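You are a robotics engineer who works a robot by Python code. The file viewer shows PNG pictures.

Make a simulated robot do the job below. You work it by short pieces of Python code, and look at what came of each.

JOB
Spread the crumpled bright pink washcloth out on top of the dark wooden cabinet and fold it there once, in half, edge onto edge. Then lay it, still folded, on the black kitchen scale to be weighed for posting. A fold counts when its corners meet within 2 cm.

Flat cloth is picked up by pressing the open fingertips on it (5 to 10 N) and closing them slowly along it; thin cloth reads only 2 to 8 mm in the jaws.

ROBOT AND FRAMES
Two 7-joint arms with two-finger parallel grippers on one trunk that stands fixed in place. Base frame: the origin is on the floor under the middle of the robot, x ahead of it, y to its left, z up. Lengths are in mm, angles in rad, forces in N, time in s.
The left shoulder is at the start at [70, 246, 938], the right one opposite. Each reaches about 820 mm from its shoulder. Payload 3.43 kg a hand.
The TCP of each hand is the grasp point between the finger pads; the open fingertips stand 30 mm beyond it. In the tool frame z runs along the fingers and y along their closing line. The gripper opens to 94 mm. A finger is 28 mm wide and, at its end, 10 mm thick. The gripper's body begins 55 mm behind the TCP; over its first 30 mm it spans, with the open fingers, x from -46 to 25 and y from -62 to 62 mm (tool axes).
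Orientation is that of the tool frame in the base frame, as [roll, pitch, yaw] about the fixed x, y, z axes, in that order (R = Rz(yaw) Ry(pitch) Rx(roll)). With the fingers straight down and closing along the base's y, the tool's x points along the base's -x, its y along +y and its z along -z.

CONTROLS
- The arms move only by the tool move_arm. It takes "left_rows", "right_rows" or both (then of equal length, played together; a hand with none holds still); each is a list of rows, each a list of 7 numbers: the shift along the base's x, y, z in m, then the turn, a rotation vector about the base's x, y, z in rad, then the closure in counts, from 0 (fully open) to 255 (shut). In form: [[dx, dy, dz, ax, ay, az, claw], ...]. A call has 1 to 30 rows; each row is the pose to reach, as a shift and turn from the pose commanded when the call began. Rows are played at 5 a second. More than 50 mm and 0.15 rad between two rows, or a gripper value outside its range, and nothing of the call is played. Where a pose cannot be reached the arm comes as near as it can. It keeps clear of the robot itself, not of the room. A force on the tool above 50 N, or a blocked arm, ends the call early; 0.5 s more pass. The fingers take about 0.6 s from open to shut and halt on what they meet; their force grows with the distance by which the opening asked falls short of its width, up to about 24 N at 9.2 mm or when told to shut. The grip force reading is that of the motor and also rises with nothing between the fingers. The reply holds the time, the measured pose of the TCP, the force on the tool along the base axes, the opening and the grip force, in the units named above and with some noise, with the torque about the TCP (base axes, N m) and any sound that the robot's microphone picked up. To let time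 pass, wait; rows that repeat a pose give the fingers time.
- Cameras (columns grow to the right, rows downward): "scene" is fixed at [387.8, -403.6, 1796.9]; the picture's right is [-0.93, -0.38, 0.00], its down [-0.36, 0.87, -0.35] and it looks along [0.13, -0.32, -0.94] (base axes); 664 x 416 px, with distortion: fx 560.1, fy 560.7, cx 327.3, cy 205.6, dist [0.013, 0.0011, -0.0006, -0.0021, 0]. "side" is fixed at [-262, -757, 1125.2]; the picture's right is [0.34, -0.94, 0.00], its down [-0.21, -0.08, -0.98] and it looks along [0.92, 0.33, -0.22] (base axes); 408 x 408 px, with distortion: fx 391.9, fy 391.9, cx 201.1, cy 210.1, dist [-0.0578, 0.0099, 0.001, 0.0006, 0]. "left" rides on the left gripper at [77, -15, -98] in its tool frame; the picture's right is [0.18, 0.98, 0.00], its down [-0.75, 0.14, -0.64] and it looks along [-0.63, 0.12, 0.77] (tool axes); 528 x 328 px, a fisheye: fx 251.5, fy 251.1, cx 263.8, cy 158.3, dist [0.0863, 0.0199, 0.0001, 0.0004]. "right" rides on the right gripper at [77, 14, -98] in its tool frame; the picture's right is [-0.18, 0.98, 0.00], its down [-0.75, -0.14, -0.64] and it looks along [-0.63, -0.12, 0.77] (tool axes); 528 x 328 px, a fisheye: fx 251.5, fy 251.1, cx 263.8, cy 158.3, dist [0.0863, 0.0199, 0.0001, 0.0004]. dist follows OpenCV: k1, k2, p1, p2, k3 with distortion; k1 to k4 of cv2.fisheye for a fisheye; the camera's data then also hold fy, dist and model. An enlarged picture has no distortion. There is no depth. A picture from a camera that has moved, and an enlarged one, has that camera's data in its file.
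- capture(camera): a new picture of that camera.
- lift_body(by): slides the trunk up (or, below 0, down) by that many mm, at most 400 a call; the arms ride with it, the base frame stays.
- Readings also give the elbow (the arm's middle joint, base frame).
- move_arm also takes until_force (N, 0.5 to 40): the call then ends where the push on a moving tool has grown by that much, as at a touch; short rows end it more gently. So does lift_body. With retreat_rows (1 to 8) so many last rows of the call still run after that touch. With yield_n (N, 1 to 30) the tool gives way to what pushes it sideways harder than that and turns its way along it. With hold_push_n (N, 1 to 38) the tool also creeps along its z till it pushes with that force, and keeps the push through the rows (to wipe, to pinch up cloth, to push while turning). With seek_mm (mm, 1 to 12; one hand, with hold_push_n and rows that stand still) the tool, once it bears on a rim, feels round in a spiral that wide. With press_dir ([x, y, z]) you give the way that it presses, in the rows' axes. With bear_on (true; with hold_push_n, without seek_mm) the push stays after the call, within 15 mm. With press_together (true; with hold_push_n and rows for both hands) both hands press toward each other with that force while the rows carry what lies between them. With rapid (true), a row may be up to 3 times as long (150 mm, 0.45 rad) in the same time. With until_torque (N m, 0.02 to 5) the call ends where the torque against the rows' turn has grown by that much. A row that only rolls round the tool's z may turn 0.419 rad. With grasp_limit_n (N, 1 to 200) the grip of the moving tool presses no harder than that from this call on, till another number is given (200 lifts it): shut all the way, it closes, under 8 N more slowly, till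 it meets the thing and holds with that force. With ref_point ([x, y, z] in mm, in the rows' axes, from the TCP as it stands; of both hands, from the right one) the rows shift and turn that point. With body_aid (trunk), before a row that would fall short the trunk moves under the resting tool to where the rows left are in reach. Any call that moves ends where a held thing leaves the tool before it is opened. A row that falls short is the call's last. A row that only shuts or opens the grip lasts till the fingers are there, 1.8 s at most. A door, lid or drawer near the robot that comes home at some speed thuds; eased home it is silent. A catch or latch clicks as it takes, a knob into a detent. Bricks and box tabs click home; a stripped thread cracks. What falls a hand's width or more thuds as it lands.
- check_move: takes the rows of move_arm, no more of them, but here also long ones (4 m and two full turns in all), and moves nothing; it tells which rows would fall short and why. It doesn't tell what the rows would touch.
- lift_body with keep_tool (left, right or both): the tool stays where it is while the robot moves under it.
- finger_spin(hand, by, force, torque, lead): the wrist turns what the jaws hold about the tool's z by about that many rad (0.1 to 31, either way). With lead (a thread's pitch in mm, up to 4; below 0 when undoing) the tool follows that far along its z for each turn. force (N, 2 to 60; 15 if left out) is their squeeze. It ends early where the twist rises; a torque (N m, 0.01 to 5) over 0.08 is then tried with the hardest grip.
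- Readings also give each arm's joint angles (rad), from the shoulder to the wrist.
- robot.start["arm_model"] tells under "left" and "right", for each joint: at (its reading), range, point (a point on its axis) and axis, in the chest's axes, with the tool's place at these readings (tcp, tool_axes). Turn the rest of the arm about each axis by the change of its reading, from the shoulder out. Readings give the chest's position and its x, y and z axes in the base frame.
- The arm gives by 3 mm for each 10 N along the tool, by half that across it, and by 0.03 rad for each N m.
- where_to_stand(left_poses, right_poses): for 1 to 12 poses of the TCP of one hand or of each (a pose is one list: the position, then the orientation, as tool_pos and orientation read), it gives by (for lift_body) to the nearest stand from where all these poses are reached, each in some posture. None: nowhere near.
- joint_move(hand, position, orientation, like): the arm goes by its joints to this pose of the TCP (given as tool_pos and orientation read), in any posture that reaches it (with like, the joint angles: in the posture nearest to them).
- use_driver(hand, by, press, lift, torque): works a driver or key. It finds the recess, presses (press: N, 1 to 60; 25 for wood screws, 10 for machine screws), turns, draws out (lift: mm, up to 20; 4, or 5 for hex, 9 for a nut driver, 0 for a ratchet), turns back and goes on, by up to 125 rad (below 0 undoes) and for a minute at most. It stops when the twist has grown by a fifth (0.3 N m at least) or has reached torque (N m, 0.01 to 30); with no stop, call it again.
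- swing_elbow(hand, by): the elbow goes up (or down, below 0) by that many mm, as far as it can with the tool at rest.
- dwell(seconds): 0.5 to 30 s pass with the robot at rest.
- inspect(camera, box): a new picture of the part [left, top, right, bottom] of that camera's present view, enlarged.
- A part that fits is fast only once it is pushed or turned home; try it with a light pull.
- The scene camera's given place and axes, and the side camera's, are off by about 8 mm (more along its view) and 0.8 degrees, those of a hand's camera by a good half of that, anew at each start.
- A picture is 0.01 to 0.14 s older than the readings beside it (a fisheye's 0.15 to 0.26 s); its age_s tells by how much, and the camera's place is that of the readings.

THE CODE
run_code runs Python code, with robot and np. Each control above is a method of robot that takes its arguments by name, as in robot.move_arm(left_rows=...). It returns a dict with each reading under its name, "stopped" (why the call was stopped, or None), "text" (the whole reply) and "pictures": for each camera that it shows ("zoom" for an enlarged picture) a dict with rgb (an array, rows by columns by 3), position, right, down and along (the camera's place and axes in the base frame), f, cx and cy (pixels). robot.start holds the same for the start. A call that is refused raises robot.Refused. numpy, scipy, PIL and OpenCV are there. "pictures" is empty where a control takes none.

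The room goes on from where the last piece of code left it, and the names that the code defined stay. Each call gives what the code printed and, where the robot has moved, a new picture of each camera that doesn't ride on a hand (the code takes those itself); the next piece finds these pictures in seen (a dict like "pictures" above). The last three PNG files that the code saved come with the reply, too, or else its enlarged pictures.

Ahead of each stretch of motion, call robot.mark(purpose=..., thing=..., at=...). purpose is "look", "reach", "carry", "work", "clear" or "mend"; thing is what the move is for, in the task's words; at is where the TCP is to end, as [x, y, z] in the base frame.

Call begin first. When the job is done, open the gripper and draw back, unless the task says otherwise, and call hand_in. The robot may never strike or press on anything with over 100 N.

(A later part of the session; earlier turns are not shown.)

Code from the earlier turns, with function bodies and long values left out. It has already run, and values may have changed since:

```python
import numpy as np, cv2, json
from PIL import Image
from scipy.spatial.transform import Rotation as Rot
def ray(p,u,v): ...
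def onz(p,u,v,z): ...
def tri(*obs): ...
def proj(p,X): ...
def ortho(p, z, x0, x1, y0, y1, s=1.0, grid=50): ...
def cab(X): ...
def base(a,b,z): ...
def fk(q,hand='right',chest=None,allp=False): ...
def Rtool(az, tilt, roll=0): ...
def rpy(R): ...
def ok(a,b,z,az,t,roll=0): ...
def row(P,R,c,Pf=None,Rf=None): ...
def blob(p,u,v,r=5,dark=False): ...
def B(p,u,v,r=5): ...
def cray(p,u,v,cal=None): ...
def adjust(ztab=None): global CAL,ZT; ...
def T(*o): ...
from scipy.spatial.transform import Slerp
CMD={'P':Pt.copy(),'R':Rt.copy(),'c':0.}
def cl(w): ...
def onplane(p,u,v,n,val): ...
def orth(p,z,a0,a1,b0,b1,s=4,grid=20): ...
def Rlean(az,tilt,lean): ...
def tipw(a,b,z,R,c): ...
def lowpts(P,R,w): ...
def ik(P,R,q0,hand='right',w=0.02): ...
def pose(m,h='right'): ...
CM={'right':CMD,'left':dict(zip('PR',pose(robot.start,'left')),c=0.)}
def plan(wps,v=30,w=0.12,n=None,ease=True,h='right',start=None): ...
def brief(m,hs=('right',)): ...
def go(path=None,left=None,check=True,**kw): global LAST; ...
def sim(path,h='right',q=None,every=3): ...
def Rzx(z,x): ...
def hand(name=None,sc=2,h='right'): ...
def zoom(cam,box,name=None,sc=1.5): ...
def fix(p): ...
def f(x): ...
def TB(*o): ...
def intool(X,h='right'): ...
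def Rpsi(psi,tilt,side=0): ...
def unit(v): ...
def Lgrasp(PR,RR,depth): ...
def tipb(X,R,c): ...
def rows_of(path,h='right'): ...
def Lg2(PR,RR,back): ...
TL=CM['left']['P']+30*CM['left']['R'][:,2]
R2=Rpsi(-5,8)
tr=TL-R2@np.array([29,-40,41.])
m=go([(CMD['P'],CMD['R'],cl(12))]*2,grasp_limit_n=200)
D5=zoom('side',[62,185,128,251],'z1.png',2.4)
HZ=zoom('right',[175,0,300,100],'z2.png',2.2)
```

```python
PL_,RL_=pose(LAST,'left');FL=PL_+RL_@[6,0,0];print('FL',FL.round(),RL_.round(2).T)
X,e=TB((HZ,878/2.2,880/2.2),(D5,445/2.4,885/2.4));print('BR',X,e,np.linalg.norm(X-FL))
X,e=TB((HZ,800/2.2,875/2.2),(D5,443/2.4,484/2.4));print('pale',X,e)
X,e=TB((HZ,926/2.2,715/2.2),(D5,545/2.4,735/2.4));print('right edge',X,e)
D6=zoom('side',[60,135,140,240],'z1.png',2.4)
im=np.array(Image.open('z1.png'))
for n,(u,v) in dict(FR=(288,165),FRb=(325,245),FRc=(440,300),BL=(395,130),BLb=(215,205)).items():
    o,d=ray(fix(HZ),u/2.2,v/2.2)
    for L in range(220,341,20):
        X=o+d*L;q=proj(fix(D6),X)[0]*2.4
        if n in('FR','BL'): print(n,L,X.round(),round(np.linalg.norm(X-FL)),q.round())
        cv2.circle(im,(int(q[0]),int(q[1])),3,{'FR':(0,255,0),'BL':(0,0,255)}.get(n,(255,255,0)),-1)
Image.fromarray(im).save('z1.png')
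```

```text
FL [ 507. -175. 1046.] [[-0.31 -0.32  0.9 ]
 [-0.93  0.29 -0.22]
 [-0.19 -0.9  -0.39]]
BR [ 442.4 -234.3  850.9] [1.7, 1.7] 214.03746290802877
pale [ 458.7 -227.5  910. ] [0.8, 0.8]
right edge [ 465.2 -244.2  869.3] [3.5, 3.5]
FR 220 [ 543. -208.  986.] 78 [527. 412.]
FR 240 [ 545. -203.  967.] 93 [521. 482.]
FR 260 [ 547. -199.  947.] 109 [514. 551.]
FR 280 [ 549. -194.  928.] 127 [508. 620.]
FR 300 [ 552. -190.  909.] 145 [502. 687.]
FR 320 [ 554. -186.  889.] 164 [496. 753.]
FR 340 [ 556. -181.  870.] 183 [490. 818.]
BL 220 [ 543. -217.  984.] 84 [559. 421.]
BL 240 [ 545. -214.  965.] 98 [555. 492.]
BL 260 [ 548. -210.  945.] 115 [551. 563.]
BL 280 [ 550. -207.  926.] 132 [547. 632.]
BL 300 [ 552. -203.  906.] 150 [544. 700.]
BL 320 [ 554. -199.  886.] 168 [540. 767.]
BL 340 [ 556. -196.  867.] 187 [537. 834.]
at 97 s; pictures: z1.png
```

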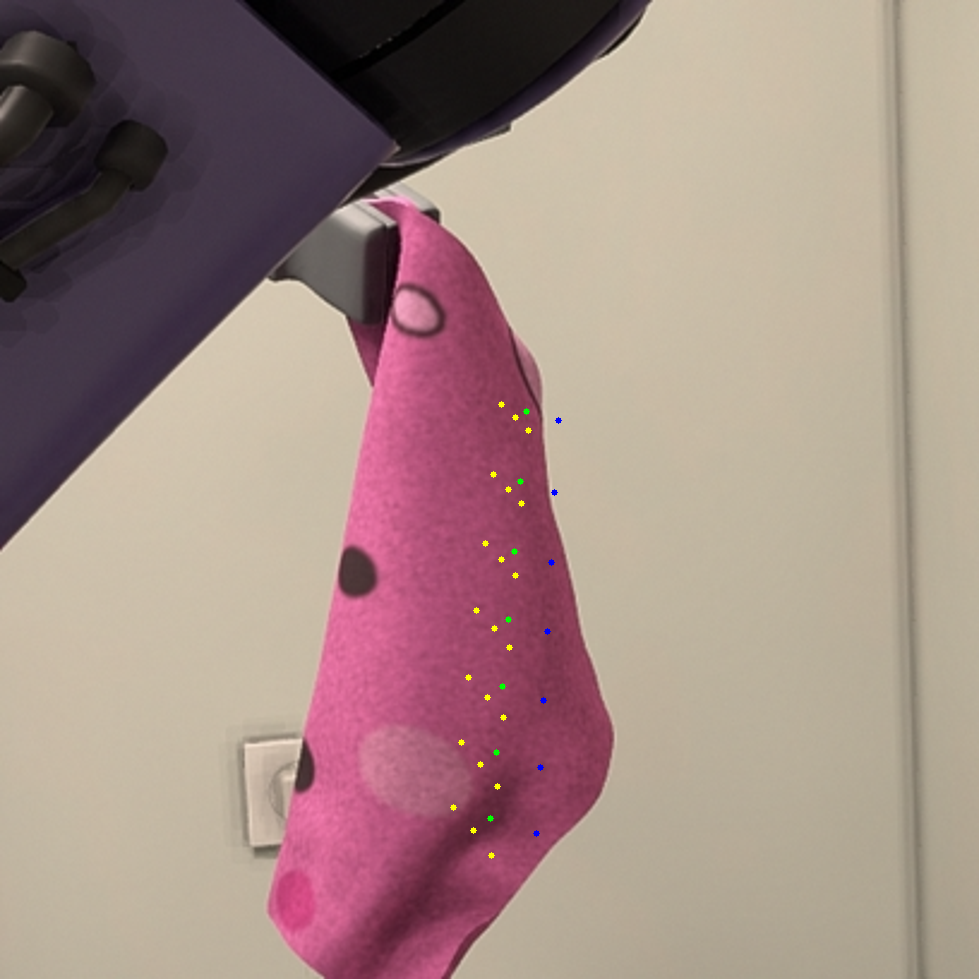

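```python
D7=zoom('side',[76,153,112,193],'z1.png',2.4)
im=np.array(Image.open('z1.png'))
for k,(u,v) in enumerate([(385,880),(455,750),(462,660),(455,560),(455,480),(455,380),(440,305),(340,245),(288,175)]):
    o,d=ray(fix(HZ),u/2.2,v/2.2)
    for L in range(160,301,10):
        X=o+d*L;q=proj(fix(D7),X)[0]*2.4
        if 0<q[1]<979:
            col=[(0,255,0),(0,0,255),(255,255,0)][k%3]
            cv2.circle(im,(int(q[0]),int(q[1])),2,col,-1)
            if L%20==0: cv2.putText(im,f'{k}:{L}',(int(q[0])+3,int(q[1])),0,.35,col,1)
Image.fromarray(im).save('z2.png')
print('small ring',TB((HZ,530/2.2,890/2.2),(D6,418/2.4,310/2.4)))
print('big ring top',TB((HZ,464/2.2,478/2.2),(D6,510/2.4,327/2.4)),'big ring inner',TB((HZ,590/2.2,500/2.2),(D6,541/2.4,412/2.4)))
```

```text
small ring (array([ 486.6, -216. , 1019.5]), [0.4, 0.4])
big ring top (array([ 517.7, -220.4, 1012.1]), [1.0, 1.0]) big ring inner (array([ 513.9, -228.5,  991.5]), [3.0, 3.0])
at 97 s; pictures: z1.png, z2.png
```

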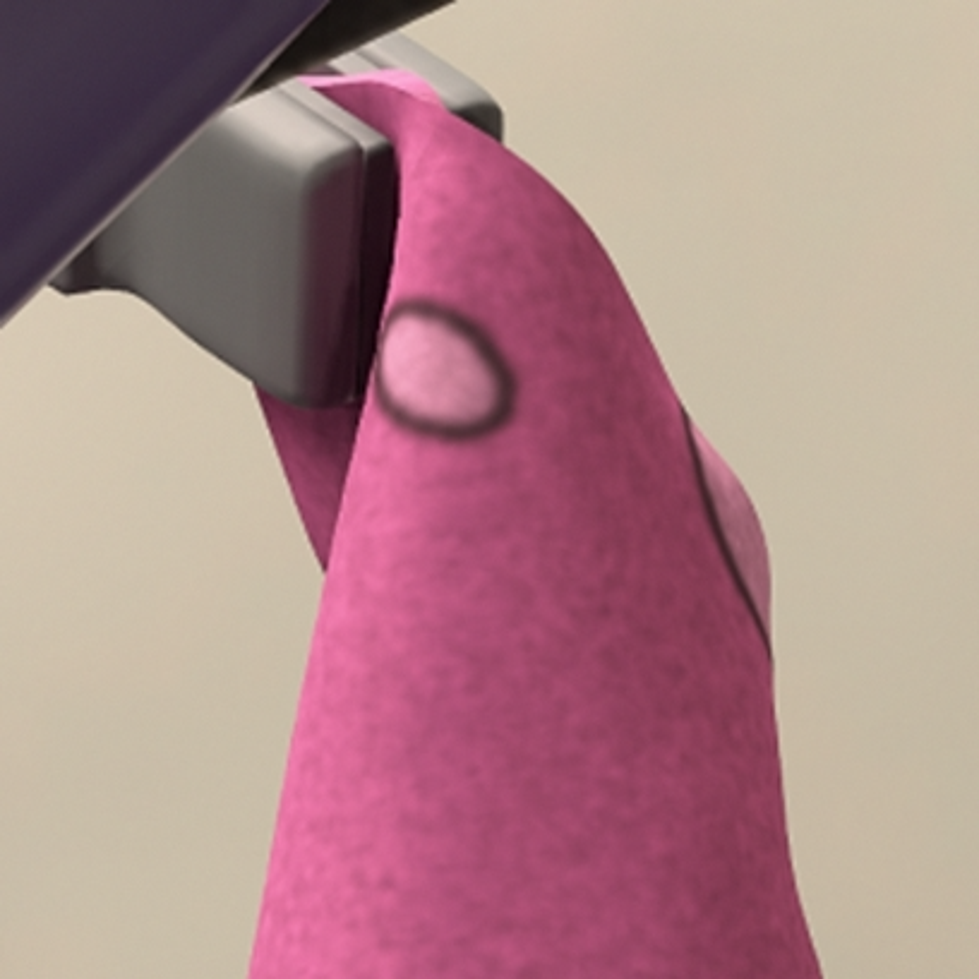

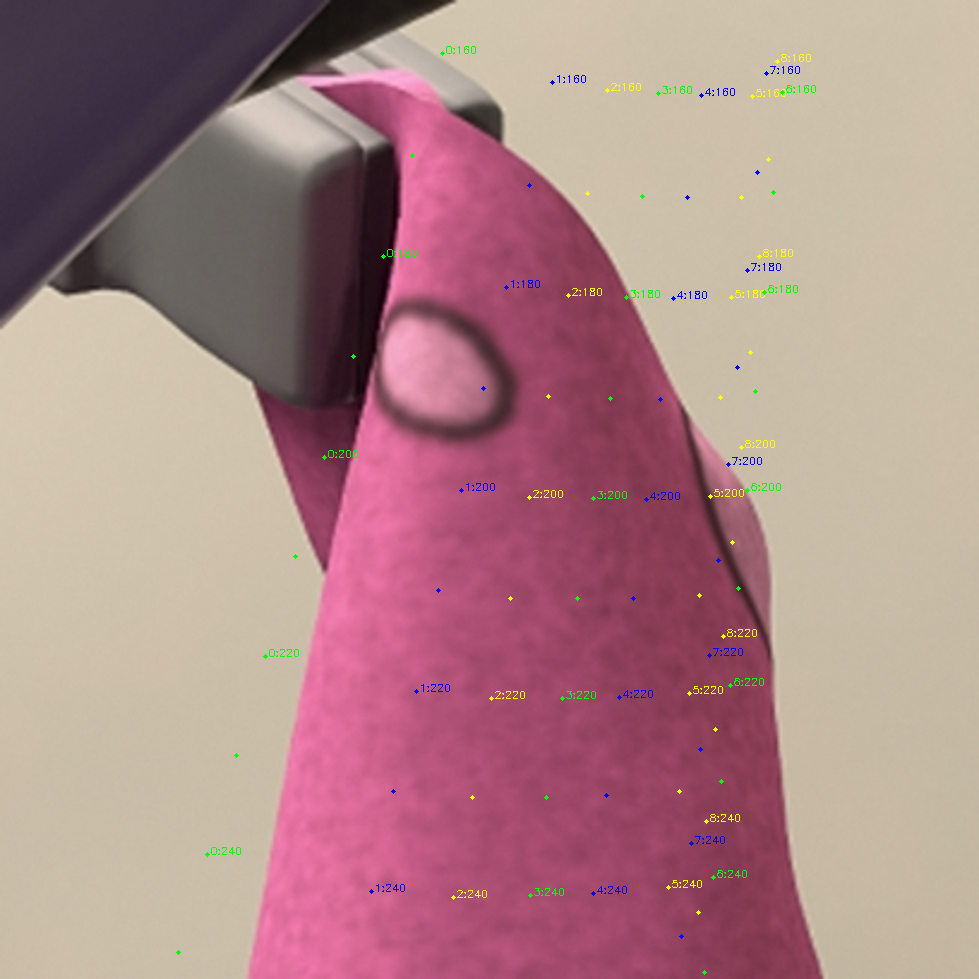

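```python
E=[FL,PL_+RL_@[14,0,28]]
for (u,v),L in zip([(385,880),(455,750),(462,660),(455,560),(455,480),(455,380),(440,305)],[163,167,172,180,189,198,207]):
    o,d=ray(fix(HZ),u/2.2,v/2.2);E.append(o+d*L)
E=np.array(E);print(np.c_[E.round(),np.r_[0,np.cumsum(np.linalg.norm(np.diff(E,axis=0),axis=1))].round()])
def fpts(P,R,w):
    g=[]
    for s in(-1,1):
        for z in np.arange(-55,31,4.):
            t=10 if z>12 else 15+7*(12-z)/67
            for x in np.linspace(-14,14,8):
                for y in(w/2,w/2+t/2,w/2+t): g.append([x,s*y,z])
    for x in np.linspace(-46,25,8):
        for y in np.linspace(-62,62,13):
            for z in(-55,-70,-85): g.append([x,y,z])
    return P+np.array(g)@R.T
from scipy.spatial import cKDTree
def gap(a,b): return round(float(cKDTree(fpts(*a)).query(fpts(*b))[0].min()),1)
RG=Rpsi(3,-10,6);print(RG.round(2).T)
G=tipb([523,-223,986],RG,cl(22));A=(G[0]-RG[:,2]*45,RG,cl(22))
pr=plan([tipb([505,-243,1062],Rpsi(0,-2,4),cl(18)),A],v=20)
print([gap((P,R,22),(PL_,RL_,3)) for P,R,c in pr+[G]])
print(robot.check_move(right_rows=rows_of(pr+[G]))['text'])
```

```text
[[ 507. -175. 1046.    0.]
 [ 499. -203. 1043.   29.]
 [ 495. -211. 1045.   39.]
 [ 501. -218. 1038.   50.]
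 [ 506. -219. 1032.   58.]
 [ 512. -219. 1024.   69.]
 [ 517. -219. 1014.   80.]
 [ 524. -220. 1005.   91.]
 [ 530. -219.  996.  102.]]
[[ 0.98  0.07 -0.17]
 [ 0.05 -0.99 -0.1 ]
 [-0.18  0.09 -0.98]]
[30.0, 26.5, 24.7, 17.8, 6.6, 5.5, 0.7]
right hand would fall short: row 4, 5, 6 (row 4: joint 2, 6 at its end (1 is at the shoulder); short by 5.0 mm and 0.017 rad; another posture of the arm reaches the last pose; with body_aid the robot looks for a place from which the rows are in reach)
at 97 s; pictures: scene, side
```

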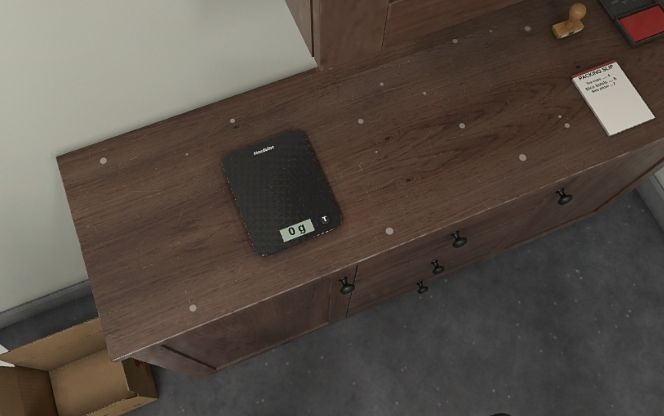

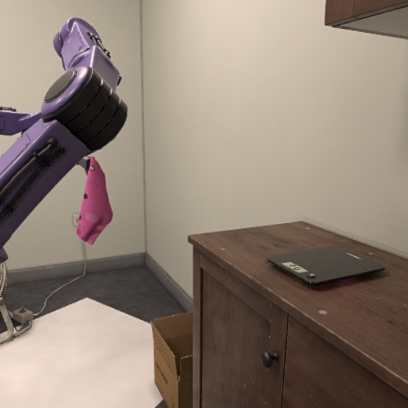

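```python
TL=PL_+30*RL_[:,2]
def xf(yaw,sh):
    Q=Rot.from_euler('z',yaw,degrees=True).as_matrix()
    return lambda P,R,c:(TL+Q@(P-TL)+np.array(sh,float),Q@R,c)
for tl in(-15,-25):
  for tip in([523,-224,984],[525,-224,980]):
    RG=Rpsi(4,tl,3);G=tipb(tip,RG,cl(19));print(tl,tip,gap((G[0],RG,19),(PL_,RL_,3)))
RG=Rpsi(4,-22,3);G=tipb([523,-224,982],RG,cl(19));A=(G[0]+np.array([32,0,30]),RG,cl(22));print(gap((G[0],RG,19),(PL_,RL_,3)))
for yaw,sh in[(-25,[-40,0,-100]),(-30,[-70,0,-120]),(-35,[-90,10,-120]),(-35,[-90,10,-170])]:
    f_=xf(yaw,sh);A2=f_(*A);G2=f_(*G);Lt=f_(PL_,RL_,255)
    pr=plan([A2],v=20,w=0.08);pl=plan([Lt],n=len(pr),h='left')
    print(yaw,sh,len(pr),min(gap((a[0],a[1],22),(b[0],b[1],3)) for a,b in zip(pr,pl)),robot.check_move(right_rows=rows_of(pr+[G2]),left_rows=rows_of(pl+[Lt],'left'))['text'][:160])
```

```text
-15 [523, -224, 984] 1.6
-15 [525, -224, 980] 2.4
-25 [523, -224, 984] 4.0
-25 [525, -224, 980] 7.0
3.1
-25 [-40, 0, -100] 10 9.9 every row is in reach
-30 [-70, 0, -120] 10 11.4 every row is in reach
-35 [-90, 10, -120] 10 12.7 every row is in reach
-35 [-90, 10, -170] 13 12.5 every row is in reach
at 97 s; pictures: scene, side
```

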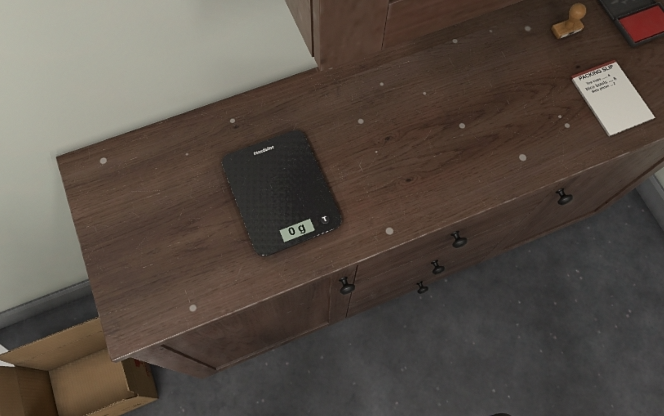

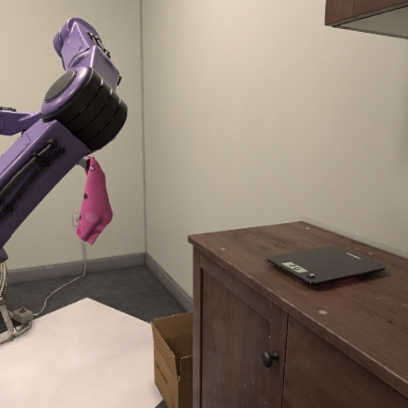

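```python
RG=Rpsi(4,-25,3);G=tipb([524,-225,981],RG,cl(18));A=(G[0]+np.array([34,0,26]),RG,cl(22))
rel=plan([tipb([535,-238,1058],Rpsi(0,-12,2),cl(20)),A],n=14)
pr=[];pl=[]
for i,r_ in enumerate(rel):
    s=(i+1)/len(rel);s=0.7*s+0.3*(0.5-0.5*np.cos(np.pi*s));f_=xf(-30*s,np.array([-70,0,-120])*s)
    pr.append(f_(*r_));pl.append(f_(PL_,RL_,255))
G2=f_(*G);E2=np.array([f_(e,np.eye(3),0)[0] for e in E])
print([gap((a[0],a[1],22),(b[0],b[1],3)) for a,b in zip(pr,pl)],[round(cKDTree(fpts(P,R,20)).query(E)[0].min()) for P,R,c in rel])
robot.mark(purpose='reach',thing='middle of the top edge of the pink washcloth',at=[float(x) for x in G2[0]])
m=go(pr,pl)
H14=hand('z1.png');L8=hand('z2.png',h='left');D4=zoom('side',[30,180,150,320],'z3.png',2)
im=np.array(Image.open('z1.png'))
for q in proj(fix(H14),E2)*2: cv2.circle(im,(int(q[0]),int(q[1])),2,(0,255,0),-1)
Image.fromarray(im).save('z1.png')
```

```text
[29.9, 26.8, 23.8, 23.0, 22.5, 22.4, 22.5, 23.6, 24.3, 24.4, 25.8, 25.0, 19.8, 17.6] [23, 22, 21, 21, 21, 24, 28, 31, 34, 33, 31, 29, 26, 23]
right t 100.4 tcp [ 478.1 -257.5  914.9] cab [ 149.1 -268.3  914.9] F [ 0.8 -0.1  0.2] w 21.4 gf 0.1 q [-0.925, 2.297, -2.054, 1.492, 1.555, 2.271, 0.227] elbow [246.7, -442.4, 1055.1]
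left t 100.4 tcp [ 453.8 -180.5  922.7] cab [ 112.9 -340.4  922.7] F [ 0.2 -0.1  0.2] w 2.7 gf 23.5 q [2.026, -0.113, 0.944, 0.965, 0.906, -1.658, 1.665] elbow [335.6, 191.9, 1050.0]
chest 939.7
at 101 s; pictures: scene, side, z2.png, z3.png, z1.png
```

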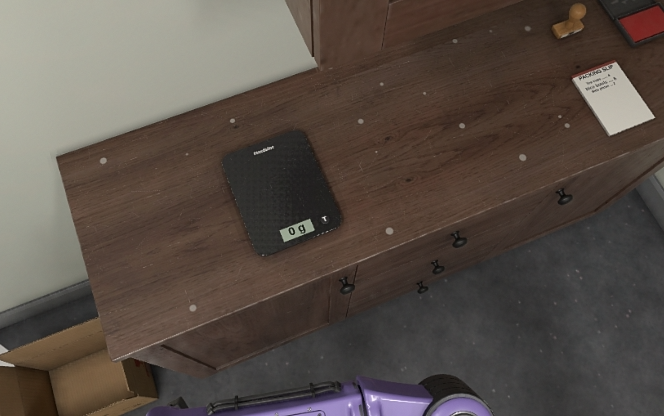

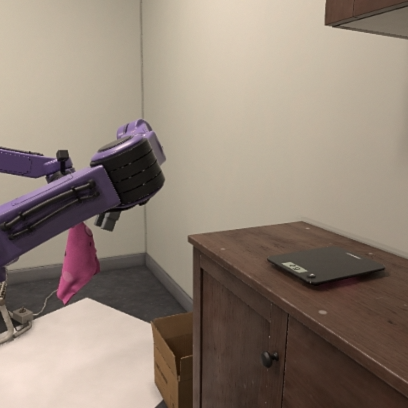

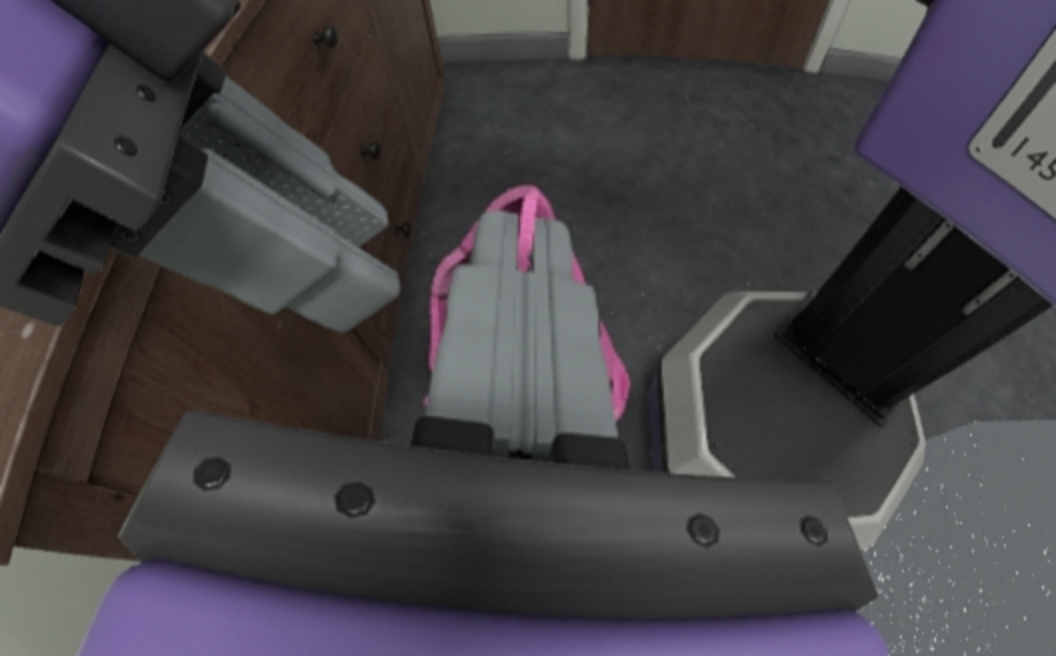

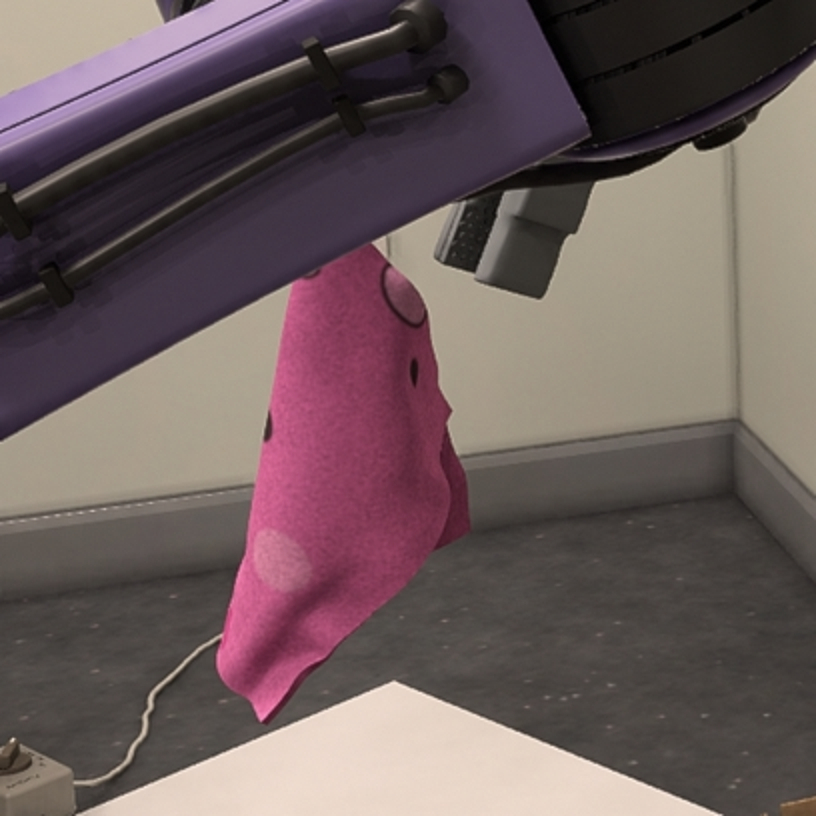

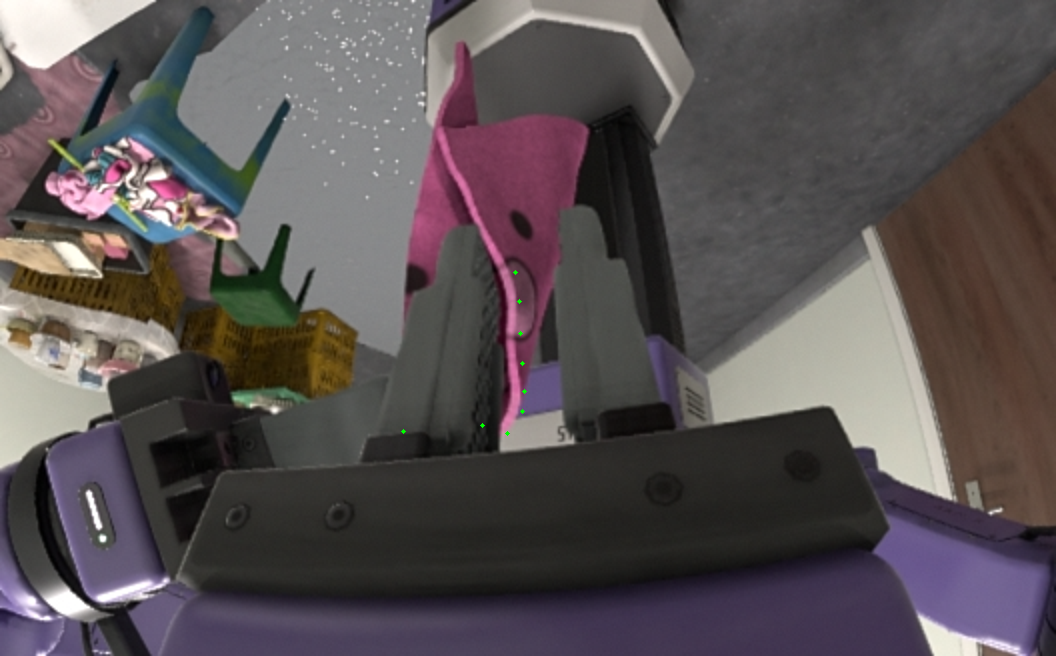

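```python
Pg=G2[0]+G2[1]@[0,-2,0];print(gap((Pg,G2[1],19),(*pose(LAST,'left'),3)))
m=go(plan([(CMD['P']+(Pg-CMD['P'])*.5+G2[1]@[0,-1.5,0],G2[1],cl(21)),(Pg,G2[1],cl(19))],n=5)+[(Pg,G2[1],255)]*2,until_force=5)
H15=hand('z1.png');L8=hand('z2.png',h='left');D4=zoom('side',[30,180,150,320],'z3.png',2)
```

```text
4.3
right t 103.6 tcp [ 451.4 -236.4  888.6] cab [ 153.6 -302.   888.6] F [-0.2 -0.6  0. ] w 4.8 gf 24.0 q [-0.965, 2.225, -2.005, 1.663, 1.592, 2.159, 0.396] elbow [240.4, -460.9, 1041.4]
chest 939.7
at 105 s; pictures: scene, side, z1.png, z2.png, z3.png
```

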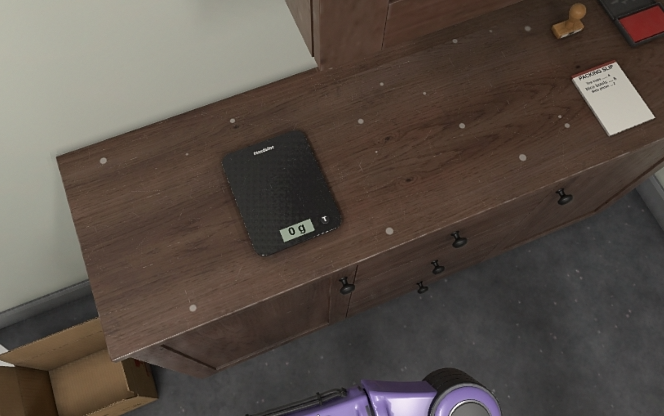

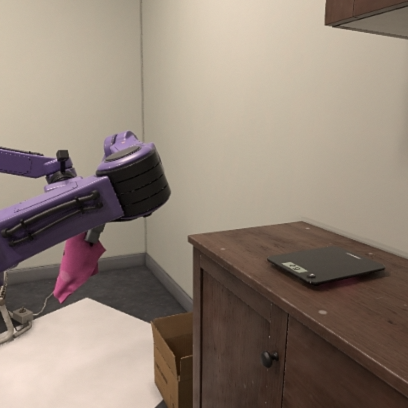

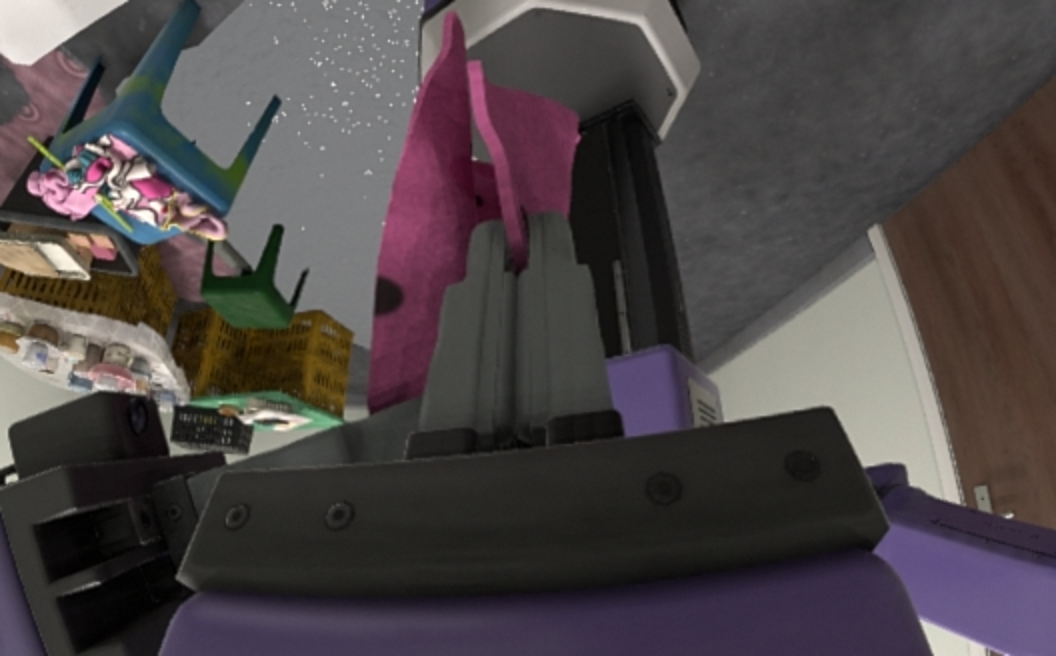

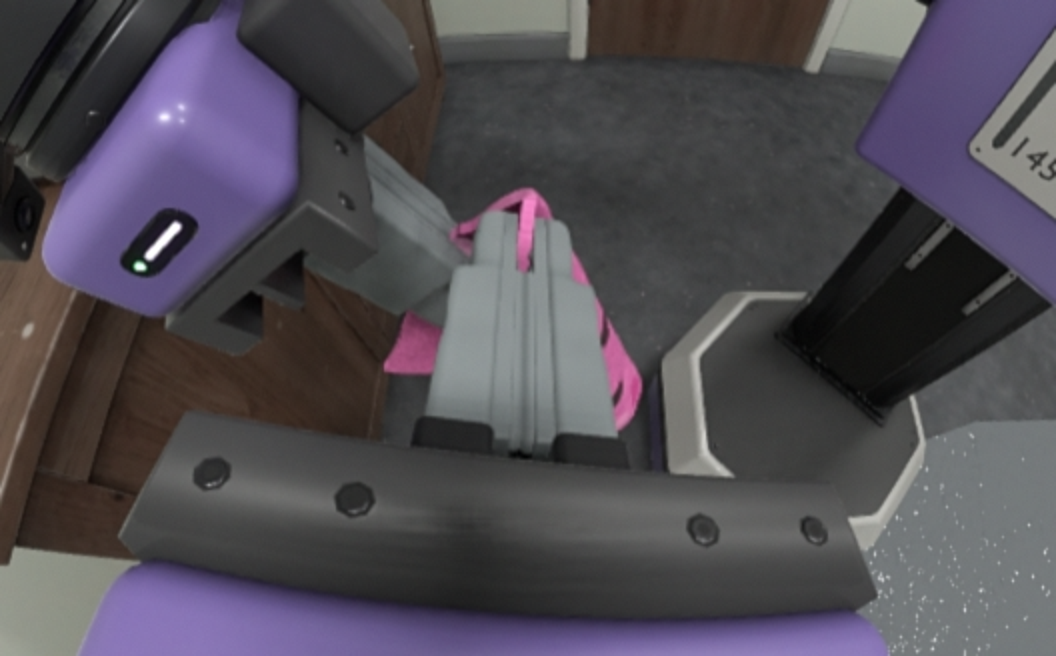

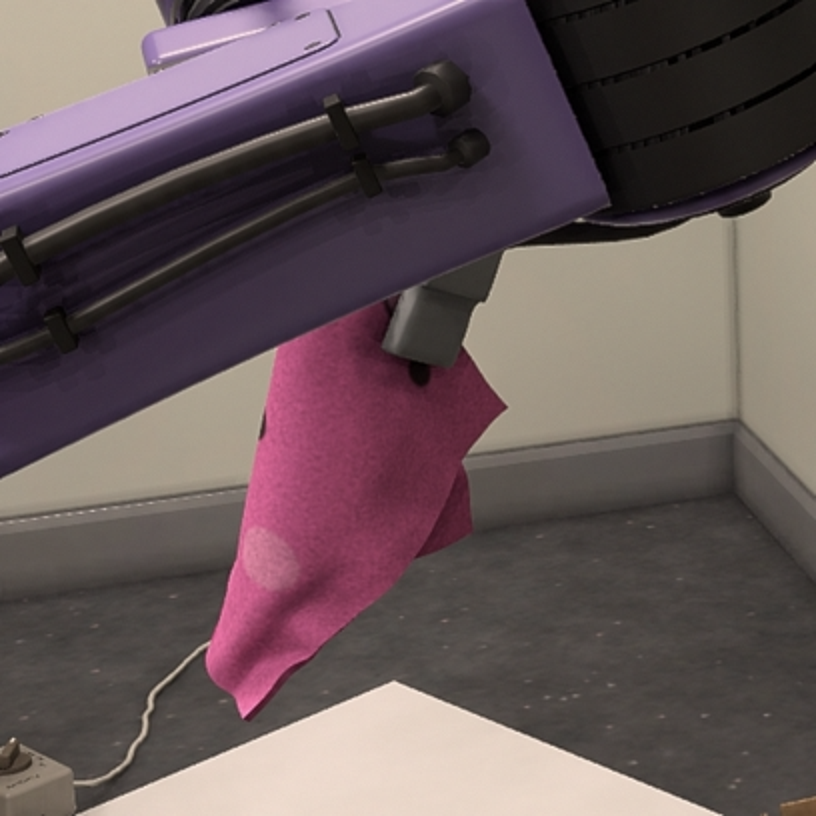

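```python
LZ=zoom('left',[190,80,290,190],'z1.png',2);HZ=zoom('right',[205,25,305,150],'z2.png',2);D5=zoom('side',[78,220,118,262],'z3.png',2.2)
```

```text
at 106 s; pictures: z1.png, z2.png, z3.png
```

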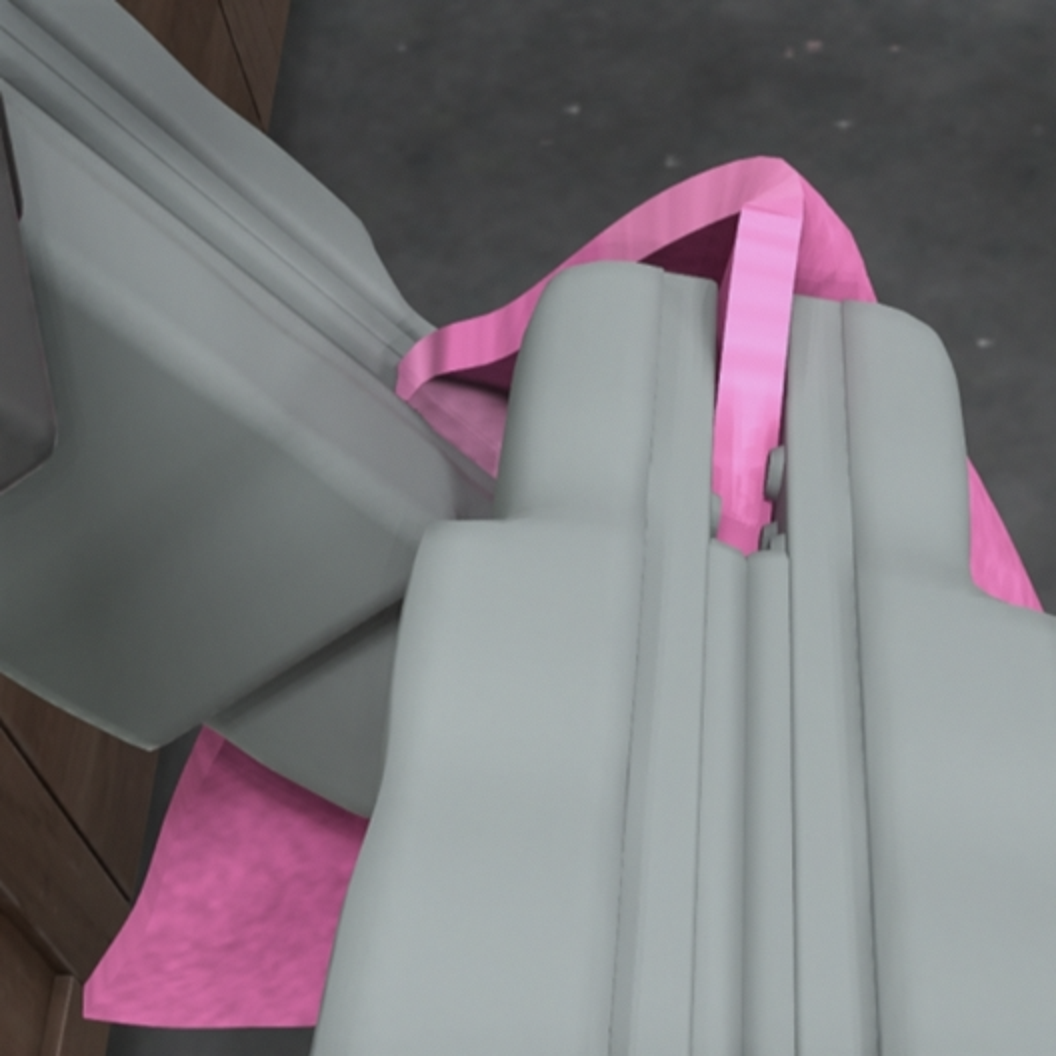

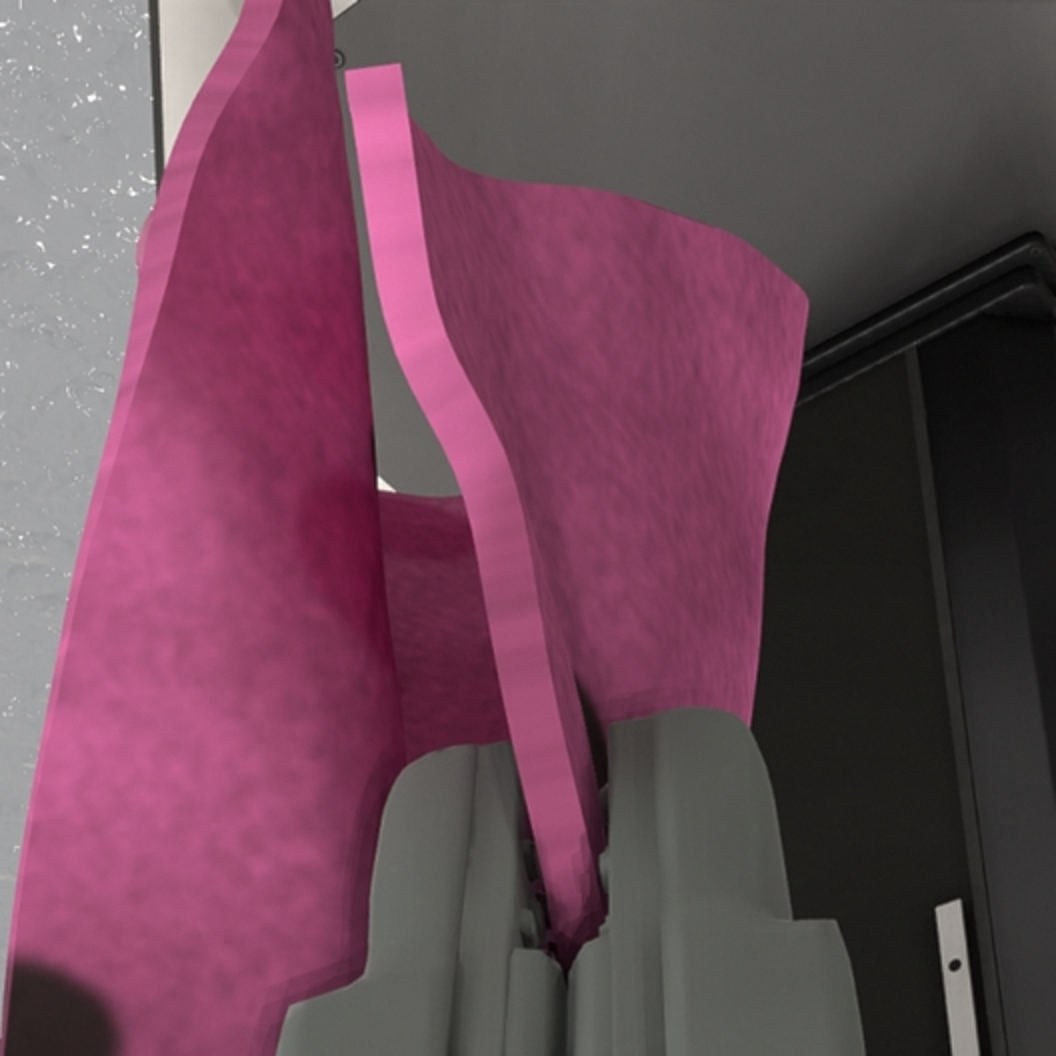

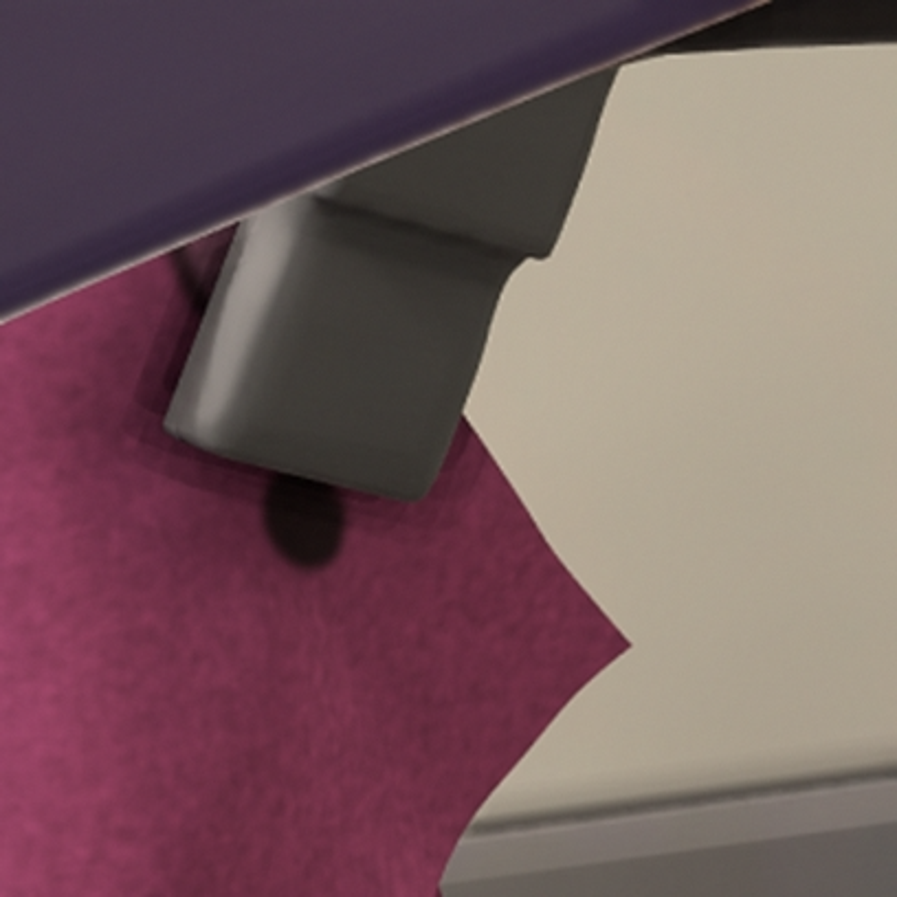

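```python
def hpts(P,R,w,h):
    g=[]
    sy=14 if h=='right' else -15
    for x in np.linspace(70,120,6):
        for y in np.linspace(-24,24,5):
            for z in np.linspace(-135,-88,5): g.append([x,sy+y,z])
    for x in np.linspace(30,80,6): g.append([x,sy/2,-125])
    for z,r_ in[(-100,50),(-125,45),(-150,55),(-170,66),(-190,72),(-215,68)]:
        for t in np.linspace(0,2*np.pi,24,endpoint=False): g.append([r_*np.cos(t),r_*np.sin(t),z])
    return np.r_[fpts(P,R,w),P+np.array(g)@R.T]
def gap2(a,b): return round(float(cKDTree(hpts(*a,'right')).query(hpts(*b,'left'))[0].min()),1)
xl=np.array([14,0,28.]);xr=np.array([-14,0,5.])
PRc,RRc=CMD['P'],CMD['R'];PLc,RLc=CM['left']['P'],CM['left']['R']
XL0=PLc+RLc@xl;XR0=PRc+RRc@xr;print(XL0.round(),XR0.round(),np.linalg.norm(XR0-XL0),gap2((PRc,RRc,4),(PLc,RLc,3)))
def twohand(psi,tr,azl,tl,head,slope,dist,XR1,n):
    R1=Rpsi(psi,tr);L1_=Rpsi(azl,tl);sr=Slerp([0,1],Rot.from_matrix([RRc,R1]));sl=Slerp([0,1],Rot.from_matrix([RLc,L1_]))
    d1=dist*np.array([np.cos(np.radians(head))*np.cos(np.radians(slope)),np.sin(np.radians(head))*np.cos(np.radians(slope)),-np.sin(np.radians(slope))]);d0=XR0-XL0
    pr=[];pl=[]
    for i in range(1,n+1):
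        s=i/n;s=0.7*s+0.3*(0.5-0.5*np.cos(np.pi*s))
        d=unit(d0*(1-s)+d1*s)*(np.linalg.norm(d0)*(1-s)+dist*s);xr_=XR0+(np.array(XR1)-XR0)*s
        Rr=sr(s).as_matrix();Rl=sl(s).as_matrix();pr.append((xr_-Rr@xr,Rr,255));pl.append((xr_-d-Rl@xl,Rl,255))
    return pr,pl,unit(d1)
for args in[(-55,15,-95,75,-75,10),(-55,20,-100,80,-78,5),(-50,25,-100,85,-75,0),(-60,10,-90,80,-75,10)]:
    pr,pl,u=twohand(*args,54,[470,-250,930.],12)
    print(args,[gap2((a[0],a[1],4),(b[0],b[1],3)) for a,b in list(zip(pr,pl))[2::3]],robot.check_move(right_rows=rows_of(pr),left_rows=rows_of(pl,'left'))['text'][:150])
```

```text
[ 428. -201.  923.] [ 437. -231.  890.] 45.560979473738286 7.7
(-55, 15, -95, 75, -75, 10) [17.0, 24.6, 31.0, 35.5] every row is in reach
(-55, 20, -100, 80, -78, 5) [17.9, 26.9, 32.1, 36.3] every row is in reach
(-50, 25, -100, 85, -75, 0) [18.4, 27.2, 32.6, 37.2] every row is in reach
(-60, 10, -90, 80, -75, 10) [18.9, 29.3, 37.0, 42.7] every row is in reach
at 106 s; pictures: scene, side
```

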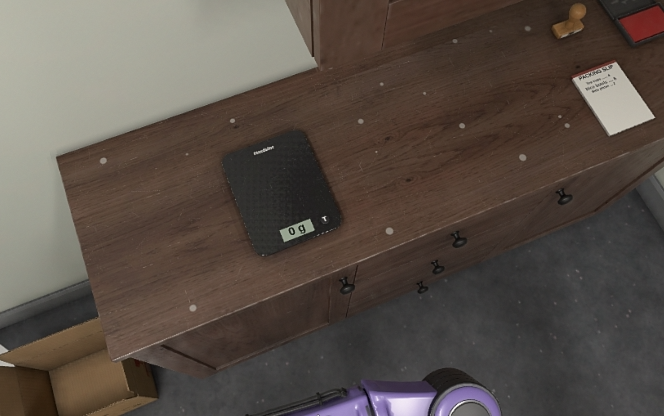

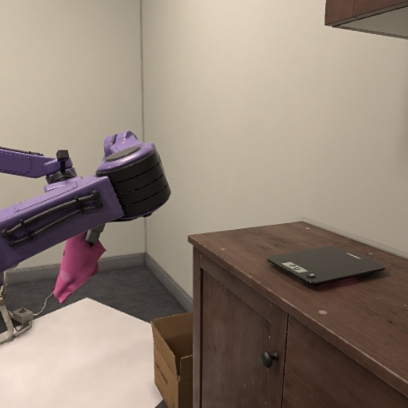

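```python
pr,pl,u=twohand(-63,22,-87,80,-75,2,53,[470,-250,930.],12)
g=[gap2((a[0],a[1],4),(b[0],b[1],3)) for a,b in list(zip(pr,pl))[2::3]];print(g)
robot.mark(purpose='work',thing='pull the edge of the pink washcloth straight between both hands',at=[float(x) for x in pr[-1][0]+10*u])
if min(g)>12:
    m=go(pr,pl)
    if m is not None and not m['stopped']:
        m=go(plan([(CMD['P']+14*u,CMD['R'],255)],n=5,ease=False),until_force=2.5);print(m['left_force'],m['left_grip_width'])
H15=hand('z1.png');L8=hand('z2.png',h='left');D4=zoom('side',[30,170,170,320],'z3.png',2)
```

```text
[18.5, 27.5, 36.5, 39.9]
right t 109.2 tcp [ 474.  -259.8  940.7] cab [ 153.7 -269.5  940.7] F [ 0.4 -0.2  0.1] w 4.6 gf 24.1 q [-0.67, 2.334, -2.101, 1.885, 1.07, 2.149, 1.222] elbow [219.3, -435.6, 1101.2]
left t 109.2 tcp [ 455.2 -168.8  924.3] cab [ 103.8 -347.8  924.3] F [ 0.8 -1.   0.2] w 2.6 gf 24.0 q [2.121, 0.321, 1.047, 1.801, 1.257, -0.403, 0.913] elbow [318.7, 315.2, 1072.2]
chest 939.7 
right t 111.0 tcp [ 476.5 -263.5  939.3] cab [ 154.5 -265.1  939.3] F [-0.8  2.2  0.5] w 4.5 gf 24.1 q [-0.668, 2.32, -2.108, 1.89, 1.063, 2.145, 1.213] elbow [216.0, -438.7, 1098.8]
chest 939.7 ["stopped in row 5 (right hand): the force on the tool changed by as much as was asked; the commanded pose now lies on the row's line, as far along as the tool got"]
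[0.0, -2.0, 0.1] 2.6
at 112 s; pictures: scene, side, z1.png, z2.png, z3.png
```

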